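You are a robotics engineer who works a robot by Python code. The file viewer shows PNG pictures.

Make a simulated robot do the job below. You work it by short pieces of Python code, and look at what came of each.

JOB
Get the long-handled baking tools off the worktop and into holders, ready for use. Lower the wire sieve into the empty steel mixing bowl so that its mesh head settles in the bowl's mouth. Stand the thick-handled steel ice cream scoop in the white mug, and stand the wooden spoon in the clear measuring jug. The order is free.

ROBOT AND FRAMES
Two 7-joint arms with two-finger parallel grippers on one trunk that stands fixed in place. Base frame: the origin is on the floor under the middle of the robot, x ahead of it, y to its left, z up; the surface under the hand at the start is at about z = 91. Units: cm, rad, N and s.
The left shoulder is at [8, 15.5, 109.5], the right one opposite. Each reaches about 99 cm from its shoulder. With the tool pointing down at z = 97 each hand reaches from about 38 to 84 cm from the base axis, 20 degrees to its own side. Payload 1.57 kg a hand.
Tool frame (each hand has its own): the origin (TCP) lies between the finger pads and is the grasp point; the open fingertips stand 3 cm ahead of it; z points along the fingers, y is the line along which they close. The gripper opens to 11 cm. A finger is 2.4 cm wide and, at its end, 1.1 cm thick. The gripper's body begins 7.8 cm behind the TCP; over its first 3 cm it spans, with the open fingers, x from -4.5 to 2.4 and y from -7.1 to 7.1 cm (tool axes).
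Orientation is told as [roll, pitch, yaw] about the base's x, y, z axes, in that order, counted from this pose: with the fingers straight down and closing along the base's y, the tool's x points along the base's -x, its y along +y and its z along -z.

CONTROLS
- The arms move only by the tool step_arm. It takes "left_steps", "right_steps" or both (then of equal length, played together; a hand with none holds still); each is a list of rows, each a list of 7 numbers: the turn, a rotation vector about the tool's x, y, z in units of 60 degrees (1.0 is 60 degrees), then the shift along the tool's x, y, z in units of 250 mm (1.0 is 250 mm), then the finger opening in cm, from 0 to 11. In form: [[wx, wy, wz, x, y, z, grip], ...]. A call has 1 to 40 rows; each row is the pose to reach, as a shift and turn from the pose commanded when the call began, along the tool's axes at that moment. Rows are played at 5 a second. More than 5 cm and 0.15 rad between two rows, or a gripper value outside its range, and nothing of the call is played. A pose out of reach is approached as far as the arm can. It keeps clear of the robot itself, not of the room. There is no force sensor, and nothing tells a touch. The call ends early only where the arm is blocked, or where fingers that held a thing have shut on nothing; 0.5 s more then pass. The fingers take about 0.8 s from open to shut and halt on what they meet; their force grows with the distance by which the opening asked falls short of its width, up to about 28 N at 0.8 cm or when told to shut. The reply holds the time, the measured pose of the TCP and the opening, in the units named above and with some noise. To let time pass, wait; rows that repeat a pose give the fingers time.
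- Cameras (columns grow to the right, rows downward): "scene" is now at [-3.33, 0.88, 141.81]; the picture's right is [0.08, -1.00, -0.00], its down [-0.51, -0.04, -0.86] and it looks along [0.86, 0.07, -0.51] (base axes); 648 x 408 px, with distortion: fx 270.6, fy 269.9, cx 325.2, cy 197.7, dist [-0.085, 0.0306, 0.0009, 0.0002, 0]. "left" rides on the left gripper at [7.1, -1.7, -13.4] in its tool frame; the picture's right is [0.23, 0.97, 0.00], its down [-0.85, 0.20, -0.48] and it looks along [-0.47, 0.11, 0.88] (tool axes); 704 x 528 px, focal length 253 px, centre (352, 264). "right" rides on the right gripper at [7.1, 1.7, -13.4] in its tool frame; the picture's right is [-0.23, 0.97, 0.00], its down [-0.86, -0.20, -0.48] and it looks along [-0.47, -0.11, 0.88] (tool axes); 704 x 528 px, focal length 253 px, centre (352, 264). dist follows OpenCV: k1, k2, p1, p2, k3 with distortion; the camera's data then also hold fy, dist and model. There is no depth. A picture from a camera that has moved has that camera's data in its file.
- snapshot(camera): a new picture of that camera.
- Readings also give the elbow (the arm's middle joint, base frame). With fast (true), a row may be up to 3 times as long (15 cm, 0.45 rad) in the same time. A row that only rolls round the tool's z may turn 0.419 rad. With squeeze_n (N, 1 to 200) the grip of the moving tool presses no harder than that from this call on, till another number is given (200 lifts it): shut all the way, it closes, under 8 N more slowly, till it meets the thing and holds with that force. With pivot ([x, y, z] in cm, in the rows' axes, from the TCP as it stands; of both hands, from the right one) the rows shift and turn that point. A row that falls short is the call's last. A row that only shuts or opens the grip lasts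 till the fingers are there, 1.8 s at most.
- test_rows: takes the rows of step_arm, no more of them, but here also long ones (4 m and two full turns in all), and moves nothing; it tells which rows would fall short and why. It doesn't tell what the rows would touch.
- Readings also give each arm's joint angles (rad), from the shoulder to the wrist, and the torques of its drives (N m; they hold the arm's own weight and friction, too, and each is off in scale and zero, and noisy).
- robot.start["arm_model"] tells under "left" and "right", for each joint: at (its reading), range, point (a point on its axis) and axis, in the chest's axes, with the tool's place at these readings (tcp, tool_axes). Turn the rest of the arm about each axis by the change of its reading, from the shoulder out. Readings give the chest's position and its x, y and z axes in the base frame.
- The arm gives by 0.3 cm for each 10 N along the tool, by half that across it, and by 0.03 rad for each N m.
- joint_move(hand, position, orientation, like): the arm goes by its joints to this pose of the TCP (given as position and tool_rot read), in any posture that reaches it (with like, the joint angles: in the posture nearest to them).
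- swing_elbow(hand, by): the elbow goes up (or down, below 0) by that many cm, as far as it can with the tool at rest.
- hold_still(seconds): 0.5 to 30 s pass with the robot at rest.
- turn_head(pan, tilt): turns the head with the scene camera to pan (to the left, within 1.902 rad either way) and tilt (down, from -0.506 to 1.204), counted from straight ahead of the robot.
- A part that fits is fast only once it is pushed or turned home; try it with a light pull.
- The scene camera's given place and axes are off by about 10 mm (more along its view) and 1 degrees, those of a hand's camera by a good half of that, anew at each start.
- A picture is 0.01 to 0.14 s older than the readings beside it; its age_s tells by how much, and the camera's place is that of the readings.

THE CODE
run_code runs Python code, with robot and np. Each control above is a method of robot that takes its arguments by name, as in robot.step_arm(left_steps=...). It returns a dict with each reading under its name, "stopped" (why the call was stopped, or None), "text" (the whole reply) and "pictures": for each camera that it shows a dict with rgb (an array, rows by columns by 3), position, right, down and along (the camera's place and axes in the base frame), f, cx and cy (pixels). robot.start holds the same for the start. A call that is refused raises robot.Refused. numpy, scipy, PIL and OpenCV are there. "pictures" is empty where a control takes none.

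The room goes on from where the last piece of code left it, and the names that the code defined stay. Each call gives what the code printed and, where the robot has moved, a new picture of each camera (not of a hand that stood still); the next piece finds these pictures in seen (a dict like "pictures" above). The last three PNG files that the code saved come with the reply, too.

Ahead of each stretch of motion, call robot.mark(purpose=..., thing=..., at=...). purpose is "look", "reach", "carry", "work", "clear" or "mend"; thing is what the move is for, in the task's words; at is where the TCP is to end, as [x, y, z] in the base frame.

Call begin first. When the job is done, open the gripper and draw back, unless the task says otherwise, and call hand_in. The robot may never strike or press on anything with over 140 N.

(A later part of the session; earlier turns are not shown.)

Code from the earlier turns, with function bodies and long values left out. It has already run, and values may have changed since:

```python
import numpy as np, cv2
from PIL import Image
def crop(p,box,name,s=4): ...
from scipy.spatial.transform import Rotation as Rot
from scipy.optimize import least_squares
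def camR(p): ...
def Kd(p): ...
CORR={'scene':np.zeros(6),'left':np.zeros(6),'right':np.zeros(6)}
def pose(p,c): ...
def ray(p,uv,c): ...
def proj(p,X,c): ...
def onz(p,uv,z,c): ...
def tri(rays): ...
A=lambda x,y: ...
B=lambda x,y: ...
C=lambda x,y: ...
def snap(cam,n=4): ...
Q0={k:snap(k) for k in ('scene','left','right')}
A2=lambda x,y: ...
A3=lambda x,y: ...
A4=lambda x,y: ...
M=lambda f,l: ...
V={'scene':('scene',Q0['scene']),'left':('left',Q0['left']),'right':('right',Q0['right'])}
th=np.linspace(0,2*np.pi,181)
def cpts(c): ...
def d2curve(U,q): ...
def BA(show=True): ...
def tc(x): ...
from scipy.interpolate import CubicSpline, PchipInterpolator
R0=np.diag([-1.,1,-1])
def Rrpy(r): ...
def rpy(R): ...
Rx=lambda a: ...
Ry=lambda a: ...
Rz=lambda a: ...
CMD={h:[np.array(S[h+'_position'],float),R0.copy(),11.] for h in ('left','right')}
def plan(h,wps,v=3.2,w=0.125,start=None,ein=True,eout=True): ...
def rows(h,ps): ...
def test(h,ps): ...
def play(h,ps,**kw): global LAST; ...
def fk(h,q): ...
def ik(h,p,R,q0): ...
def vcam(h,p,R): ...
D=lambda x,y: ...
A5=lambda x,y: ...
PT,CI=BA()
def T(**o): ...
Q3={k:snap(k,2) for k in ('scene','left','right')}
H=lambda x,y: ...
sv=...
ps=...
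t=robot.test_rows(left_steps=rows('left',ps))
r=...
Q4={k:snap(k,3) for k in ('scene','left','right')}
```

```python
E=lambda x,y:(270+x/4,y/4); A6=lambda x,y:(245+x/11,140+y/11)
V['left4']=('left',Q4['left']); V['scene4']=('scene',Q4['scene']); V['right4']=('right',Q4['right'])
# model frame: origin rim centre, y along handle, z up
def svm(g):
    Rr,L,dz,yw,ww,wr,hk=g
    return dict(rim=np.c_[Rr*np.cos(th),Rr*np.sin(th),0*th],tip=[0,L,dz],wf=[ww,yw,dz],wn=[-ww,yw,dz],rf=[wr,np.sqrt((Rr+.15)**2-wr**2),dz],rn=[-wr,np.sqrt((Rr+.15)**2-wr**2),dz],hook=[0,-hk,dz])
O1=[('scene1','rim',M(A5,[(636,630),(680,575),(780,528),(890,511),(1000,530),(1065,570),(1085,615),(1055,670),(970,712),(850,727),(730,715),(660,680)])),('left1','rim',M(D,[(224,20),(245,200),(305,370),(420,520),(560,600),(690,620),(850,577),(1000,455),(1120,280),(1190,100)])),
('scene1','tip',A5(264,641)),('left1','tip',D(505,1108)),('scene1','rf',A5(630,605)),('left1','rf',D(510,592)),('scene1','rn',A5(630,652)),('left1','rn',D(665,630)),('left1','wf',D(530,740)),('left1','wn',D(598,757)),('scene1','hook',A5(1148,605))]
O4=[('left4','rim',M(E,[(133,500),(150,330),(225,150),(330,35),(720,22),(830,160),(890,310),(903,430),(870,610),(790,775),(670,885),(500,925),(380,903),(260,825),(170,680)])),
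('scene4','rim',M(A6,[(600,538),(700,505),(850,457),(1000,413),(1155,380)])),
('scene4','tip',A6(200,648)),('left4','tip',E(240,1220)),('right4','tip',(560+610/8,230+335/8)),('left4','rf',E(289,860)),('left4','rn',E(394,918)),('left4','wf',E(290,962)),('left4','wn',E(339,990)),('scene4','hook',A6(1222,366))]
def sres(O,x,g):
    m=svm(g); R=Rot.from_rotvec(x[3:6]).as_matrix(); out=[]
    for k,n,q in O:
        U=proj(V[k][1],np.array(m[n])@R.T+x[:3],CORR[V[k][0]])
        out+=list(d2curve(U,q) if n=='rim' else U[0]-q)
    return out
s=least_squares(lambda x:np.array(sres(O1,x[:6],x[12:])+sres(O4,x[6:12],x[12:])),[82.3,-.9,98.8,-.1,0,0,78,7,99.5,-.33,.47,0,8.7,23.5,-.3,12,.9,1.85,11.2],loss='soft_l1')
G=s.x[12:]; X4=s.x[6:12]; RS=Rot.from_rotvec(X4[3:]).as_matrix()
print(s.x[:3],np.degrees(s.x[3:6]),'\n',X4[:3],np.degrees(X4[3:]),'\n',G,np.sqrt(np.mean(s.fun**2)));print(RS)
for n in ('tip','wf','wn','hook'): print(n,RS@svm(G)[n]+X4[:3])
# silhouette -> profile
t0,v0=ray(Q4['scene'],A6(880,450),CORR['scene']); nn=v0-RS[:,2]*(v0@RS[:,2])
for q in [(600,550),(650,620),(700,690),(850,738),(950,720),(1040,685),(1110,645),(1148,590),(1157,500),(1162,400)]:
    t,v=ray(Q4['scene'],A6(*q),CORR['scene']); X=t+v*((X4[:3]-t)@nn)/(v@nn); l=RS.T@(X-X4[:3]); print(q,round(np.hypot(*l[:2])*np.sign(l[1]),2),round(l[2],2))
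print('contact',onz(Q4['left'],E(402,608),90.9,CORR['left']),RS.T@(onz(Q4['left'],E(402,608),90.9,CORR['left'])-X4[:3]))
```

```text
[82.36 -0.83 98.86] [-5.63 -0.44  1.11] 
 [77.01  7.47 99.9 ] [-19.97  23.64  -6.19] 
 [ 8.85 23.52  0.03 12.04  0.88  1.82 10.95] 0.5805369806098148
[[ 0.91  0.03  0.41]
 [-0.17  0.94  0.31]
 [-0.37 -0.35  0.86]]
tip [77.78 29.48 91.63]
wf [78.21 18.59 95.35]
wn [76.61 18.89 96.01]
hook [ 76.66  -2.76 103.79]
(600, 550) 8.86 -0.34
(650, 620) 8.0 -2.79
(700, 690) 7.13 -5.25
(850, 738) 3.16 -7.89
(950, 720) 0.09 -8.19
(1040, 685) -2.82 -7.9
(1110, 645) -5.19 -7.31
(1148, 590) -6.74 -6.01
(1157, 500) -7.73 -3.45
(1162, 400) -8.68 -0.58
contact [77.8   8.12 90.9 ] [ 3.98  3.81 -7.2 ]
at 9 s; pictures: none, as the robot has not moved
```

```python
b=np.array([onz(Q0['left'],B(*q),91.4,CORR['left']) for q in [(350,600),(380,515),(440,497),(565,770),(470,755),(390,690)]]); print('bowl floor r',np.linalg.norm(b[:,:2]-CI['bowl'][:2],axis=1))
ph=np.radians(138); sl=np.radians(17)
er=np.array([np.cos(ph),np.sin(ph),0]); ez=np.array([0,0,1.])
tz=-np.sin(sl)*er-np.cos(sl)*ez; ty=np.cos(sl)*er-np.sin(sl)*ez; Rl_=np.c_[np.cross(ty,tz),ty,tz]; pl_=8.8*er-0.85*tz
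Rg=RS@Rl_; pg=RS@pl_+X4[:3]; print(pg,np.degrees(rpy(Rg)))
ps=plan('left',[[pg-4.2*Rg[:,2],Rg,4.2,2],[pg,Rg,3.6,1.6]])
t=robot.test_rows(left_steps=rows('left',ps)); print(len(ps),t['text'])
if 'every row' in t['text']:
    robot.mark(purpose='mend',thing='wire sieve',at=[float(a) for a in pg])
    r=play('left',ps)
    Q5={k:snap(k,2) for k in ('scene','left')}
    crop(Q5['scene'],(245,140,375,230),'b.png',9)
```

```text
bowl floor r [5.76 5.79 5.73 5.86 5.61 5.62]
[ 71.41  14.55 100.98] [-14.22  30.82  42.42]
12 every row is in reach
Traceback (most recent call last):
  File "code16", line 11, in <module>
    r=play('left',ps)
  File "code5", line 31, in play
    r=robot.step_arm(**{h+'_steps':rows(h,ps)},**kw); LAST=r
Refused: row 3 steps farther than a row can; nothing moved
at 9 s; pictures: scene
```

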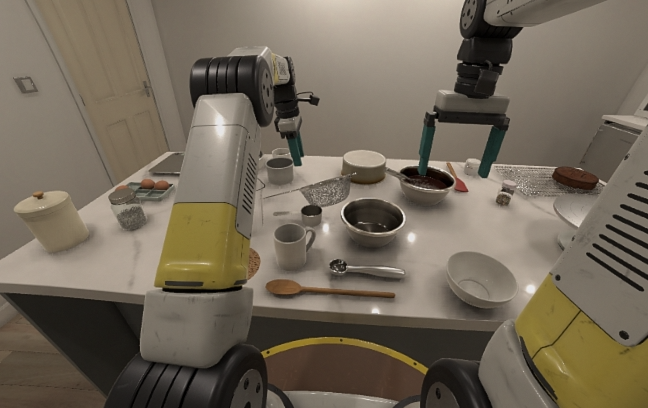

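```python
def plan(h,wps,v=3.6,w=0.135,start=None,ein=True,eout=True):
    p0,Rs,g0=start or CMD[h]
    Ps=np.array([p0]+[q[0] for q in wps],float); Rr=Rot.from_matrix([Rs]+[q[1] for q in wps]); G=np.array([g0]+[q[2] for q in wps],float)
    vs=np.array([q[3] if len(q)>3 else v for q in wps])
    d=[max(np.linalg.norm(Ps[i+1]-Ps[i])/vs[i],(Rr[i].inv()*Rr[i+1]).magnitude()/w,.3) for i in range(len(wps))]
    T=np.r_[0,np.cumsum(d)]
    fp=PchipInterpolator(T,Ps); rv=(Rr[0].inv()*Rr).as_rotvec(); fr=PchipInterpolator(T,rv)
    u=np.linspace(0,T[-1],401); Pu=fp(u); Ru=Rot.from_rotvec(fr(u)); um=(u[1:]+u[:-1])/2
    vv=np.interp(um,(T[1:]+T[:-1])/2,vs)
    c=np.r_[0,np.cumsum(np.maximum(np.linalg.norm(np.diff(Pu,axis=0),axis=1)/vv,(Ru[:-1].inv()*Ru[1:]).magnitude()/w)+1e-6)]
    n=int(np.ceil(c[-1]+.9*ein+.9*eout)); sp=np.ones(n)
    if ein and n>2: sp[0]=.35; sp[1]=min(sp[1],.75)
    if eout and n>2: sp[-1]=.35; sp[-2]=min(sp[-2],.75)
    ts=np.interp(np.cumsum(sp)/sp.sum()*c[-1],c,u); ts[-1]=T[-1]
    return [[fp(t),(Rr[0]*Rot.from_rotvec(fr(t))).as_matrix(),float(np.interp(t,T,G))] for t in ts]
ps=plan('left',[[pg-4.2*Rg[:,2],Rg,4.2,2],[pg,Rg,3.6,1.6]])
robot.mark(purpose='mend',thing='wire sieve',at=[float(a) for a in pg])
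r=play('left',ps)
Q5={k:snap(k,2) for k in ('scene','left')}
crop(Q5['scene'],(245,140,375,230),'b.png',9)
```

```text
t 12.5 stopped None pos [71.21, 14.47, 101.06] err [-0.2  -0.08  0.08] rot err [-0.03  0.13  0.  ] grip 3.48 
 q [0.192, 0.948, 0.122, 0.913, 0.264, 1.541, 0.677] 
 tau [-5.14, -24.58, 2.28, -8.12, 0.61, 0.49, 0.11] elbow [41.46, 24.33, 128.18]
at 13 s; pictures: scene, left, b.png
```

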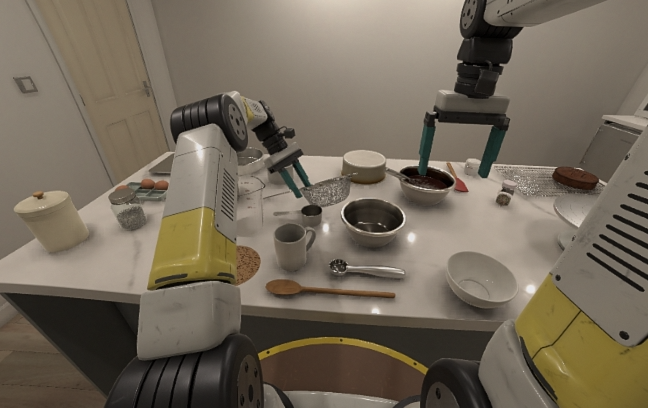

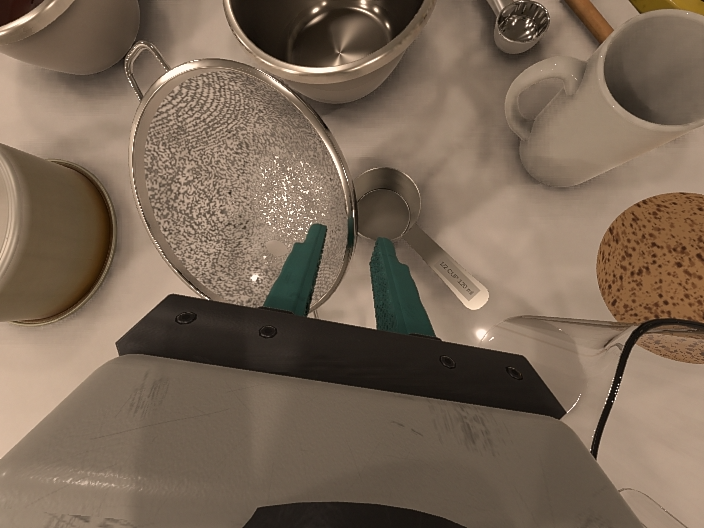

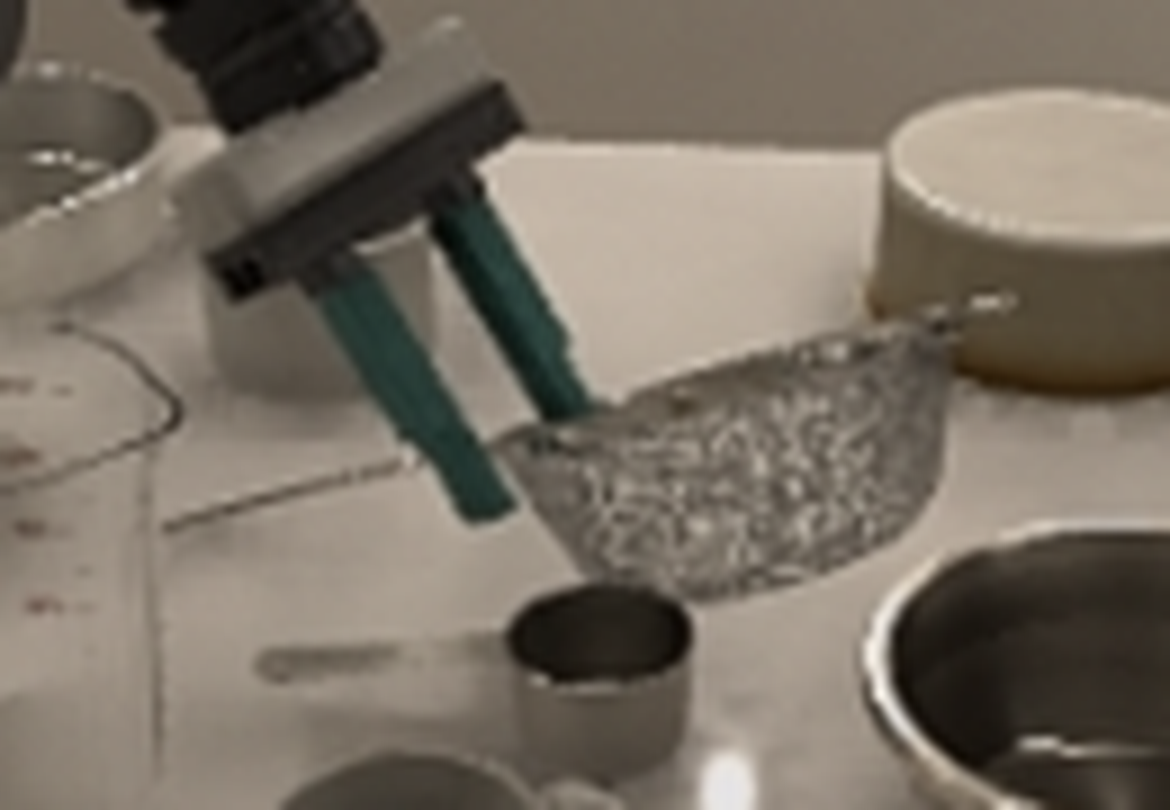

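```python
def overlay(p,cam,curves,box,name,s=3):
    im=np.array(Image.fromarray(p['rgb']).crop(box).resize(((box[2]-box[0])*s,(box[3]-box[1])*s),Image.LANCZOS))
    for c in curves:
        for u in (proj(p,c,CORR[cam])-box[:2])*s:
            if np.all(np.abs(u)<1e4): cv2.circle(im,(int(u[0]),int(u[1])),2,(255,0,0),-1)
    Image.fromarray(im).save(name)
rimW=svm(G)['rim'][::3]@RS.T+X4[:3]
overlay(Q5['left'],'left',[rimW],(100,0,460,350),'a.png')
robot.mark(purpose='mend',thing='wire sieve',at=[float(a) for a in pg])
r=play('left',[[pg,Rg,0.]],squeeze_n=7.5)
Q6={k:snap(k,2) for k in ('scene','left')}
overlay(Q6['left'],'left',[rimW],(100,0,460,350),'b.png')
crop(Q6['scene'],(245,140,375,230),'c.png',9)
```

```text
t 15.8 stopped None pos [71.16, 14.52, 101.05] err [-0.25 -0.03  0.07] rot err [ 0.16 -0.01  0.03] grip 0.61 
 q [0.19, 0.942, 0.12, 0.92, 0.262, 1.536, 0.675] 
 tau [-4.86, -25.65, 3.2, -8.44, 0.85, 0.51, -0.04] elbow [41.76, 24.66, 128.38]
at 16 s; pictures: scene, left, a.png, b.png, c.png
```

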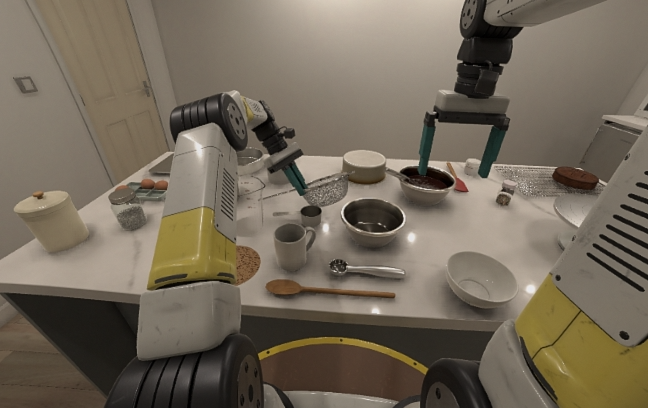

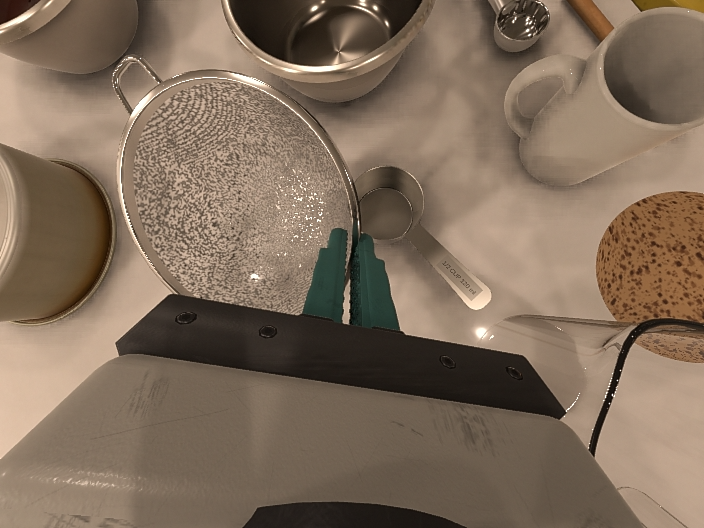

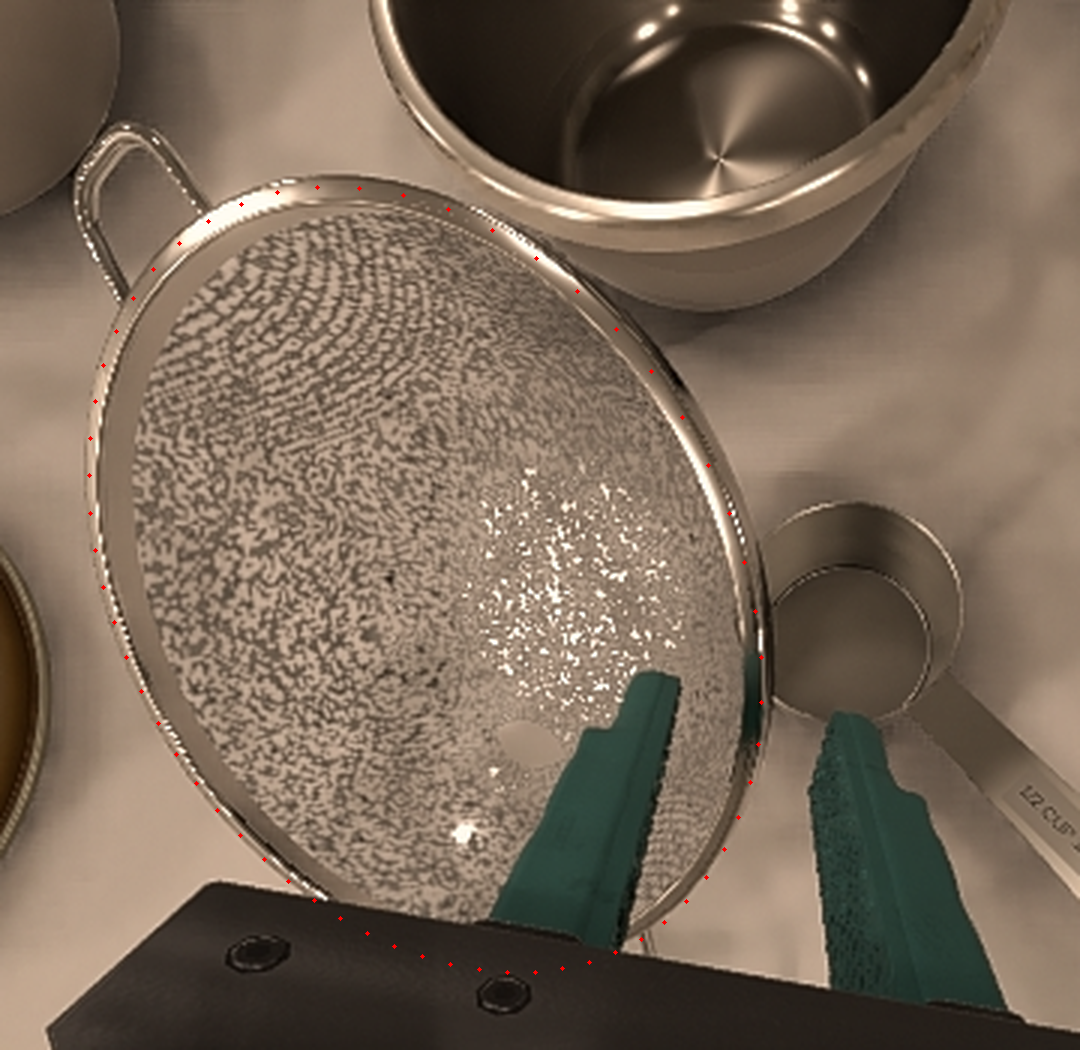

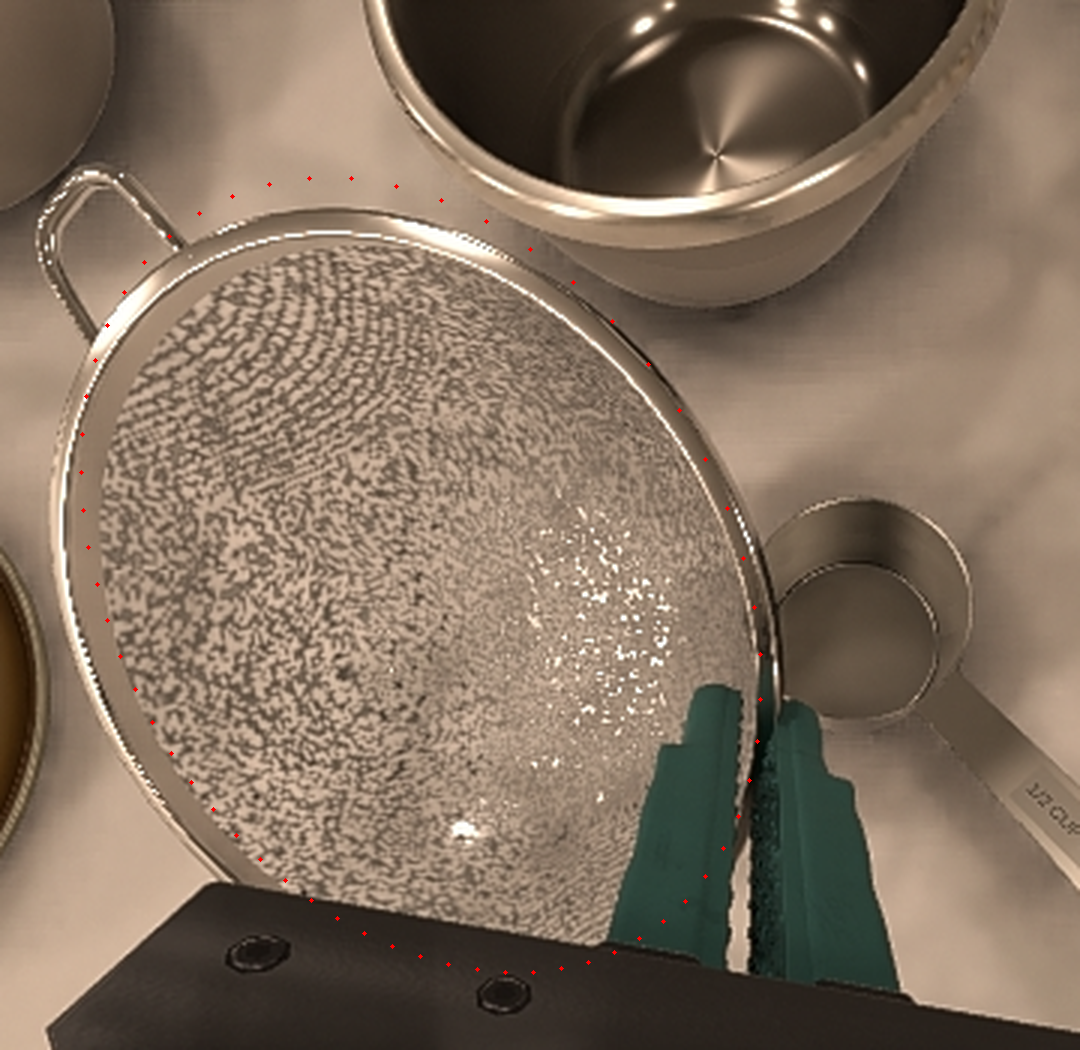

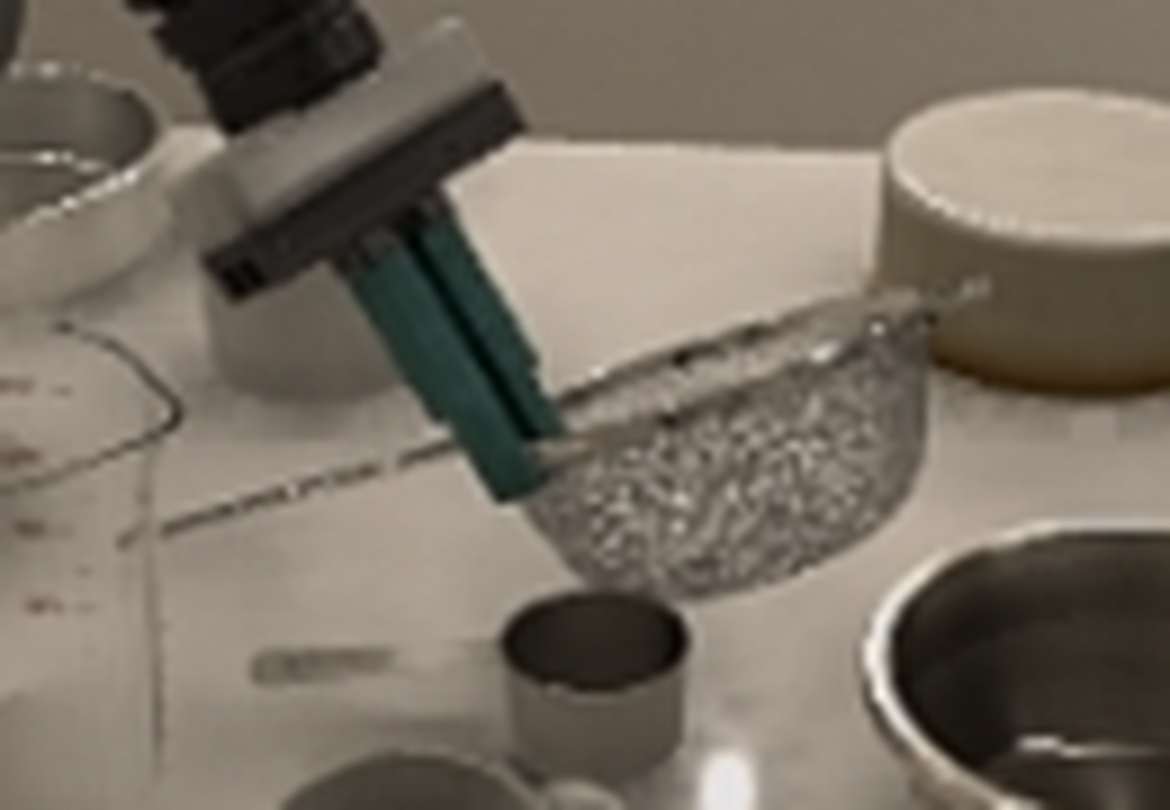

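```python
F=lambda x,y:(100+x/3,y/3); A7=lambda x,y:(245+x/9,140+y/9)
V['left6']=('left',Q6['left']); V['scene6']=('scene',Q6['scene'])
O6=[('left6','rim',M(F,[(62,520),(75,410),(130,300),(220,242),(340,221),(470,248),(600,330),(700,450),(755,570),(770,660),(85,650),(140,770),(220,868)])),('scene6','tip',A7(120,545)),('scene6','hook',A7(988,285)),('scene6','rim',M(A7,[(600,378),(700,338),(870,295),(830,352),(690,410)]))]
s=least_squares(lambda x:np.array(sres(O6,x,G)),X4,loss='soft_l1'); X6=s.x; print(X6[:3],np.degrees(X6[3:]),s.fun)
R6=Rot.from_rotvec(X6[3:]).as_matrix(); pm=np.array(r['left_position']); Rm=Rrpy(r['left_tool_rot'])
Rl_=R6.T@Rm; pl_=R6.T@(pm-X6[:3]); print('tcp in sieve',pl_,'tip',pl_+3*Rl_[:,2],'\n',Rl_)
print('cup handle tip now',onz(Q6['scene'],A7(252,668),95.07,CORR['scene']),PT['mc_tip'],'root',onz(Q6['scene'],A7(505,648),95.05,CORR['scene']),PT['mc_root'])
print('bowl centre',onz(Q6['left'],F(716,155),91.35,CORR['left']))
def hs(c,R): return np.array(c,float)+R@pl_,R@Rl_
BC=np.array([61.78,-7.35])
Rh=Rot.from_rotvec(X6[3:]*.45).as_matrix()
wps=[[pg+[0.5,-0.3,4],Rg,0,1.6],[*hs([72,2,108],Rh),0,2.6],[*hs([*BC,109],np.eye(3)),0,2.6]]
ps=plan('left',wps,w=.11)
for p,R,g in ps:
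    Rs_=R@Rl_.T; c=p-Rs_@pl_; print(p,c,c+Rs_@[0,0,-8.2],c+Rs_@[0,23.5,0])
print(robot.test_rows(left_steps=rows('left',ps))['text'])
```

```text
[77.23  8.13 99.87] [-19.61  20.66   2.72] [-0.07  0.4   1.79 -0.47 -1.07 -0.18  0.29  0.3   0.4  -0.82 -0.42 -0.21
 -0.64  0.41  0.76  0.04 -0.09  1.09  1.71  1.29 -0.09  0.96]
tcp in sieve [-6.19  6.29  1.14] tip [-5.85  5.7  -1.78] 
 [[-0.76 -0.63  0.12]
 [-0.64  0.74 -0.2 ]
 [ 0.04 -0.22 -0.97]]
cup handle tip now [63.72 22.17 95.07] [63.7  22.11 95.07] root [65.71 13.86 95.05] [65.93 13.89 95.02]
bowl centre [61.72 -7.31 91.35]
[ 71.56  14.54 101.49] [ 77.63   8.14 100.33] [74.86  5.36 93.13] [75.15 30.25 92.75]
[ 71.79  14.5  102.62] [ 77.86   8.1  101.46] [75.09  5.32 94.26] [75.38 30.2  93.88]
[ 71.9   14.35 104.22] [ 77.97   7.95 103.05] [75.2   5.17 95.86] [75.49 30.06 95.48]
[ 71.51  13.76 105.97] [ 77.58   7.36 104.8 ] [74.92  4.69 97.52] [75.26 29.58 97.51]
[ 70.15  12.41 107.22] [ 76.25   6.03 106.05] [73.93  3.73 98.53] [74.4  28.59 99.73]
[ 68.5   10.83 108.21] [ 74.62   4.47 107.04] [72.72  2.61 99.28] [ 73.26  27.36 101.87]
[ 66.77   9.19 108.93] [ 72.9    2.85 107.76] [71.41  1.4  99.83] [ 71.95  25.98 103.72]
[ 64.98   7.5  109.33] [ 71.12   1.17 108.16] [ 69.97   0.05 100.12] [ 70.46  24.45 105.03]
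[ 63.16   5.8  109.61] [ 69.32  -0.51 108.44] [ 68.47  -1.34 100.33] [ 68.87  22.87 106.12]
[ 61.34   4.11 109.83] [ 67.51  -2.19 108.67] [ 66.92  -2.75 100.51] [ 67.22  21.25 107.09]
[ 59.49   2.43 110.  ] [ 65.67  -3.86 108.85] [ 65.32  -4.2  100.66] [ 65.52  19.62 107.9 ]
[ 57.64   0.76 110.1 ] [ 63.83  -5.53 108.95] [ 63.67  -5.68 100.76] [ 63.76  17.97 108.53]
[ 56.24  -0.48 110.14] [ 62.43  -6.77 108.99] [ 62.39  -6.81 100.79] [ 62.42  16.73 108.88]
[ 55.59  -1.06 110.14] [ 61.78  -7.35 109.  ] [ 61.78  -7.35 100.8 ] [ 61.78  16.15 109.  ]
every row is in reach
at 16 s; pictures: scene
```

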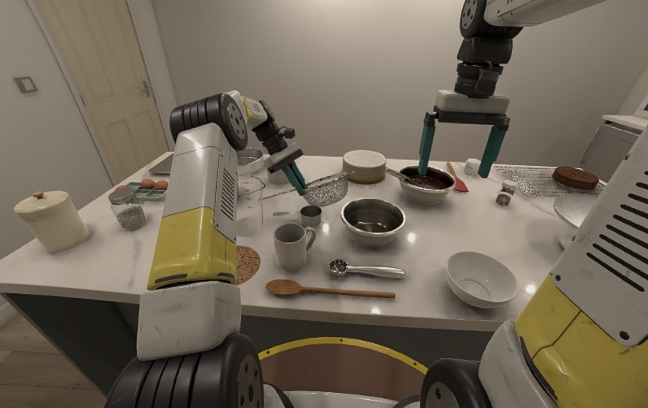

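```python
robot.mark(purpose='carry',thing='wire sieve',at=[float(a) for a in hs([*BC,100.7],np.eye(3))[0]])
r=play('left',ps,squeeze_n=14)
Q7={k:snap(k,2) for k in ('scene','left','right')}
pm=np.array(r['left_position']); Rm=Rrpy(r['left_tool_rot']); R7=Rm@Rl_.T; c7=pm-R7@pl_
def smodel(c,R): 
    m=svm(G); return np.vstack([m['rim'][::4]]+[m[k] for k in m if k!='rim'])@R.T+c
overlay(Q7['left'],'left',[smodel(c7,R7)],(100,0,460,350),'a.png')
overlay(Q7['scene'],'scene',[smodel(c7,R7)],(270,140,430,255),'b.png',9)
overlay(Q7['right'],'right',[smodel(c7,R7)],(340,170,704,370),'c.png',4)
```

```text
t 18.9 stopped None pos [55.4, -1.08, 110.05] err [-0.19 -0.02 -0.09] rot err [ 0.14  0.1  -0.26] grip 0.6 
 q [-0.267, 0.295, 0.086, 1.806, -0.037, 0.92, 1.058] 
 tau [-3.12, -14.94, 1.97, -8.74, 0.28, -0.24, 0.02] elbow [22.47, 17.03, 146.15]
at 19 s; pictures: scene, left, a.png, b.png, c.png
```

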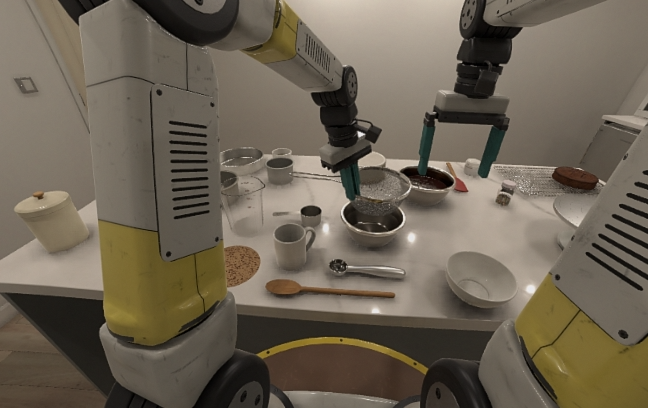

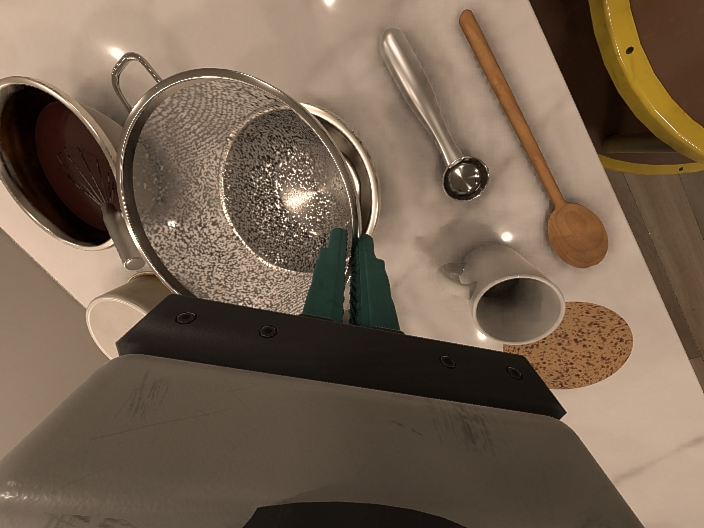

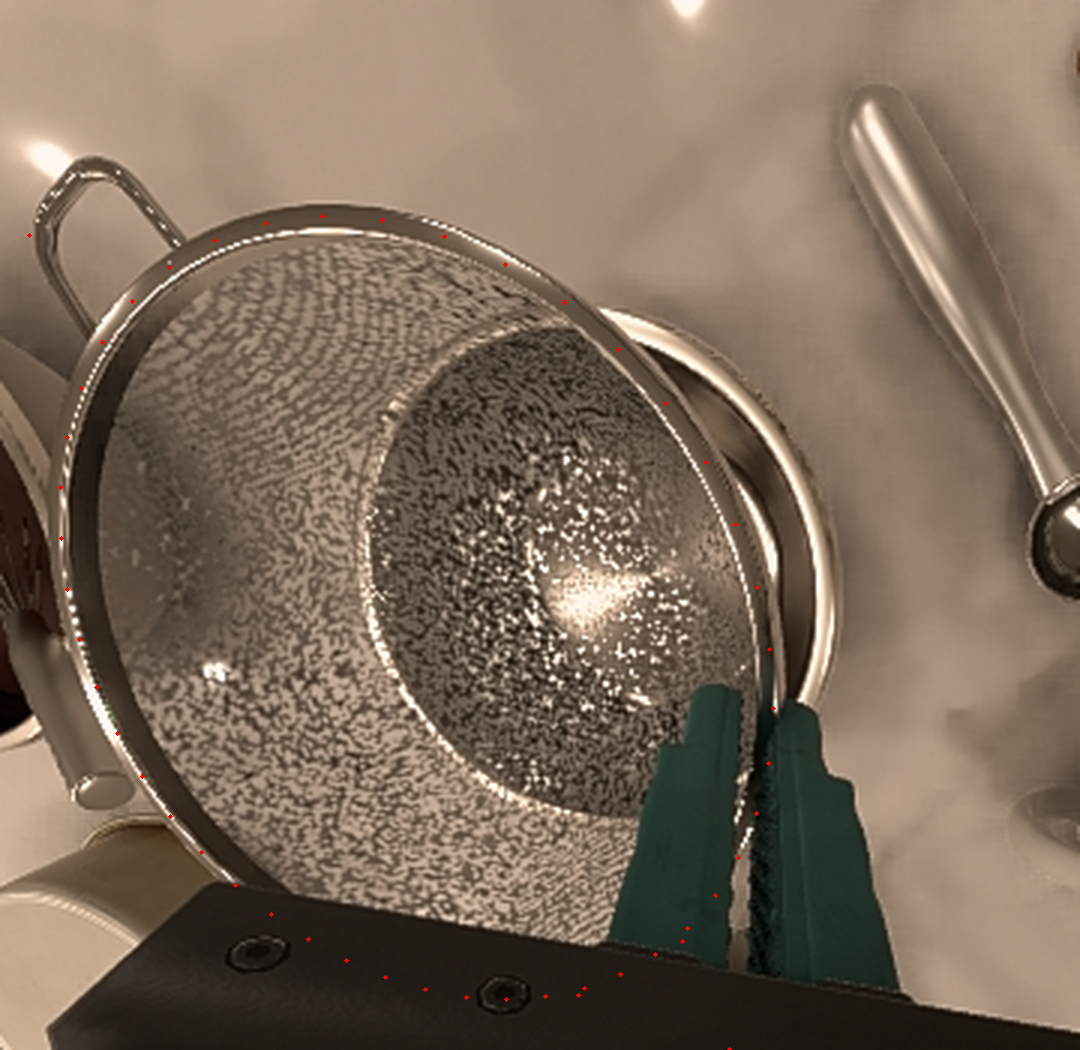

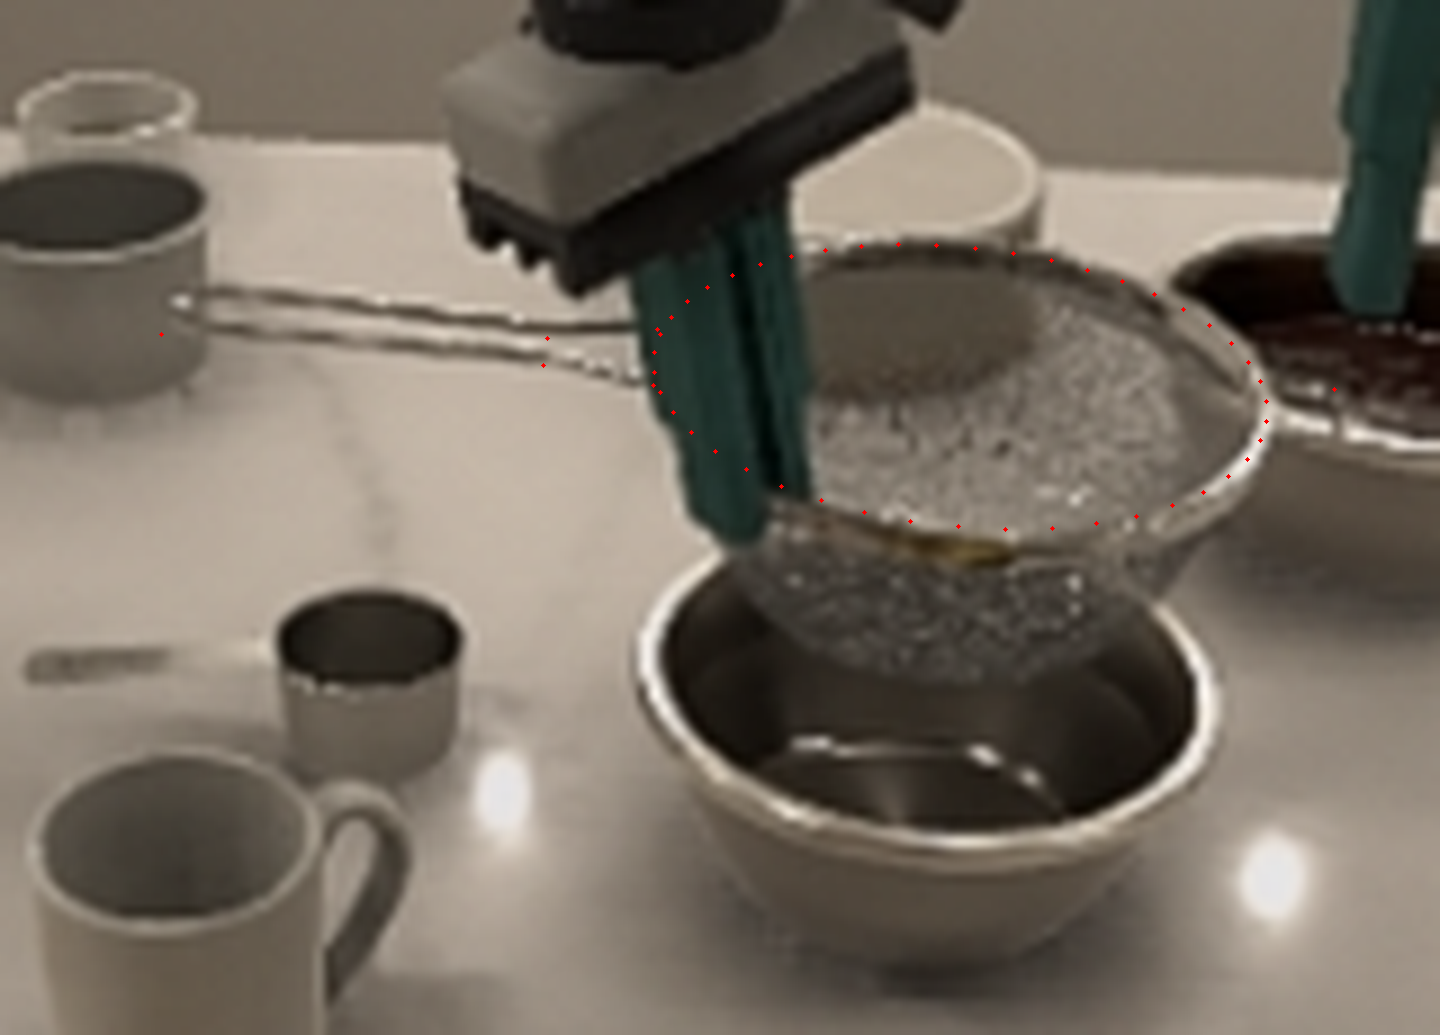

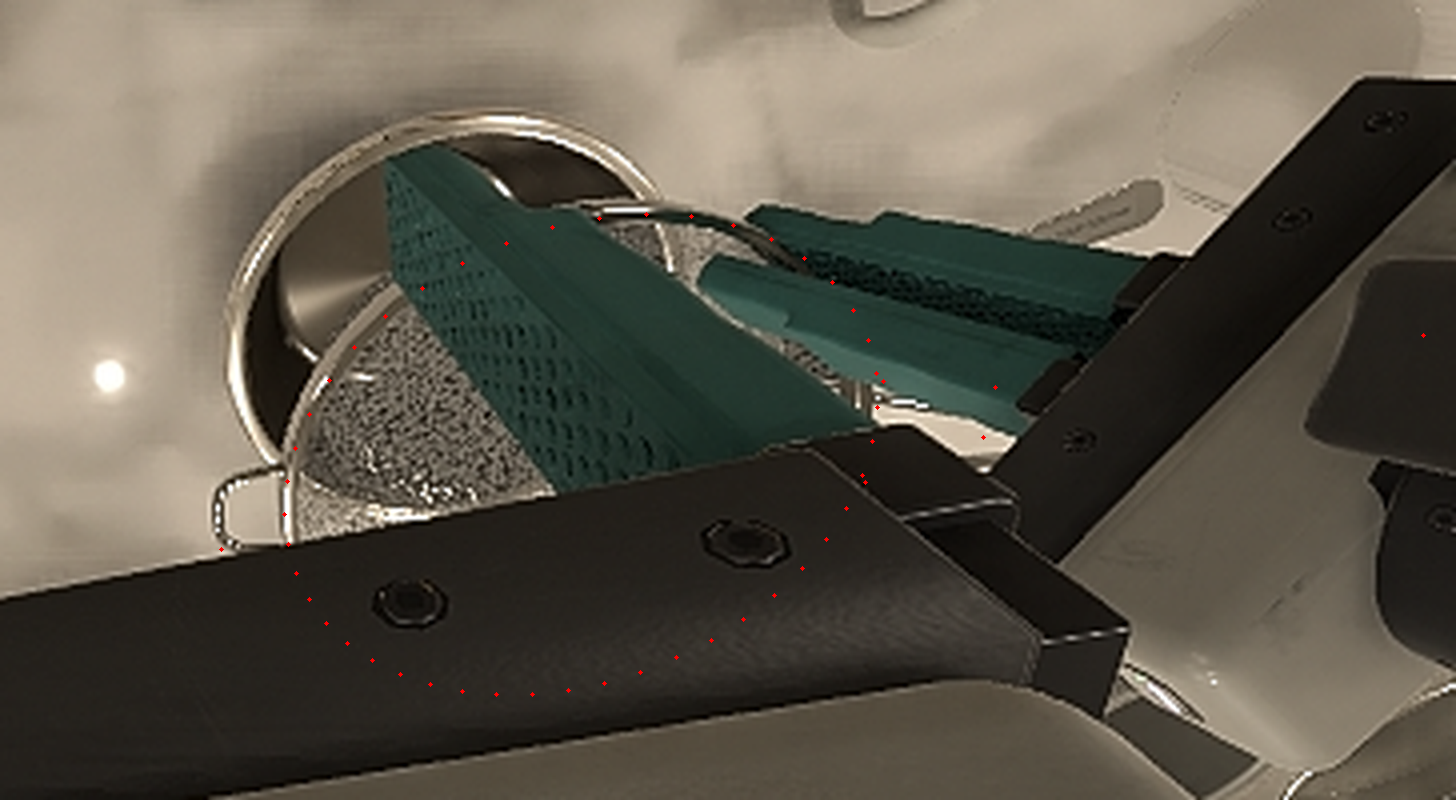

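```python
A8=lambda x,y:(270+x/9,140+y/9); C8=lambda x,y:(340+x/4,170+y/4)
V['left7']=('left',Q7['left']); V['scene7']=('scene',Q7['scene']); V['right7']=('right',Q7['right'])
O7=[('left7','rim',M(F,[(61,520),(75,410),(130,298),(220,238),(340,218),(470,246),(600,330),(700,450),(755,570),(770,660),(85,650),(140,770),(220,868)])),('scene7','tip',A8(172,303)),('scene7','rim',M(A8,[(900,245),(1050,262),(1200,325),(1266,410),(1220,483),(1050,535),(900,522)])),('right7','hook',C8(217,515)),('left7','hook',F(62,188)),('right7','rim',M(C8,[(289,520),(293,440),(330,365),(385,290),(620,210),(720,220)]))]
s=least_squares(lambda x:np.array(sres(O7,x,G)),np.r_[c7,0,0,0],loss='soft_l1'); X7=s.x; print(X7[:3],np.degrees(X7[3:]),s.fun)
R7=Rot.from_rotvec(X7[3:]).as_matrix(); Rl_=R7.T@CMD['left'][1]; pl_=R7.T@(CMD['left'][0]-X7[:3])
Rf=Rz(np.degrees(X7[5]))
pf,Rff=hs([*BC,100.65],Rf); print(pf,'outer tip',pf+Rff@[0,1.4,3])
if abs(X7[3])<.08 and abs(X7[4])<.08:
    ps=plan('left',[[*hs([*BC,104],Rf),0,2],[pf,Rff,0,1.0]])
    robot.mark(purpose='carry',thing='wire sieve',at=[float(a) for a in pf])
    r=play('left',ps)
    Q8={k:snap(k,2) for k in ('scene','left','right')}
    crop(Q8['scene'],(270,140,430,255),'b.png',9)
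    crop(Q8['right'],(340,170,704,370),'c.png',4)
    crop(Q7['left'],(360,0,650,400),'a.png',4)
```

```text
[ 61.57  -7.45 108.73] [-0.22 -0.44 -6.96] [-0.08 -0.08  1.7   0.14 -0.69 -0.24 -0.35 -0.16  0.27 -0.62 -0.49  0.08
  0.08  1.76  0.05  0.25 -0.04 -0.47 -0.26 -0.56 -0.07 -0.56 -0.28  0.36
  0.1   0.06 -1.58  0.38  1.05  4.14  0.73  0.29]
[ 55.81  -0.97 102.13] outer tip [55.24 -0.51 98.9 ]
t 20.8 stopped None pos [55.58, -0.9, 102.09] err [-0.23  0.07 -0.04] rot err [-0.25 -0.14 -0.03] grip 0.6 
 q [-0.248, 0.387, 0.072, 1.918, -0.038, 0.717, 1.033] 
 tau [-2.29, -15.96, 1.23, -7.07, 0.06, -0.13, 0.22] elbow [26.01, 16.23, 144.61]
at 21 s; pictures: scene, left, b.png, c.png, a.png
```

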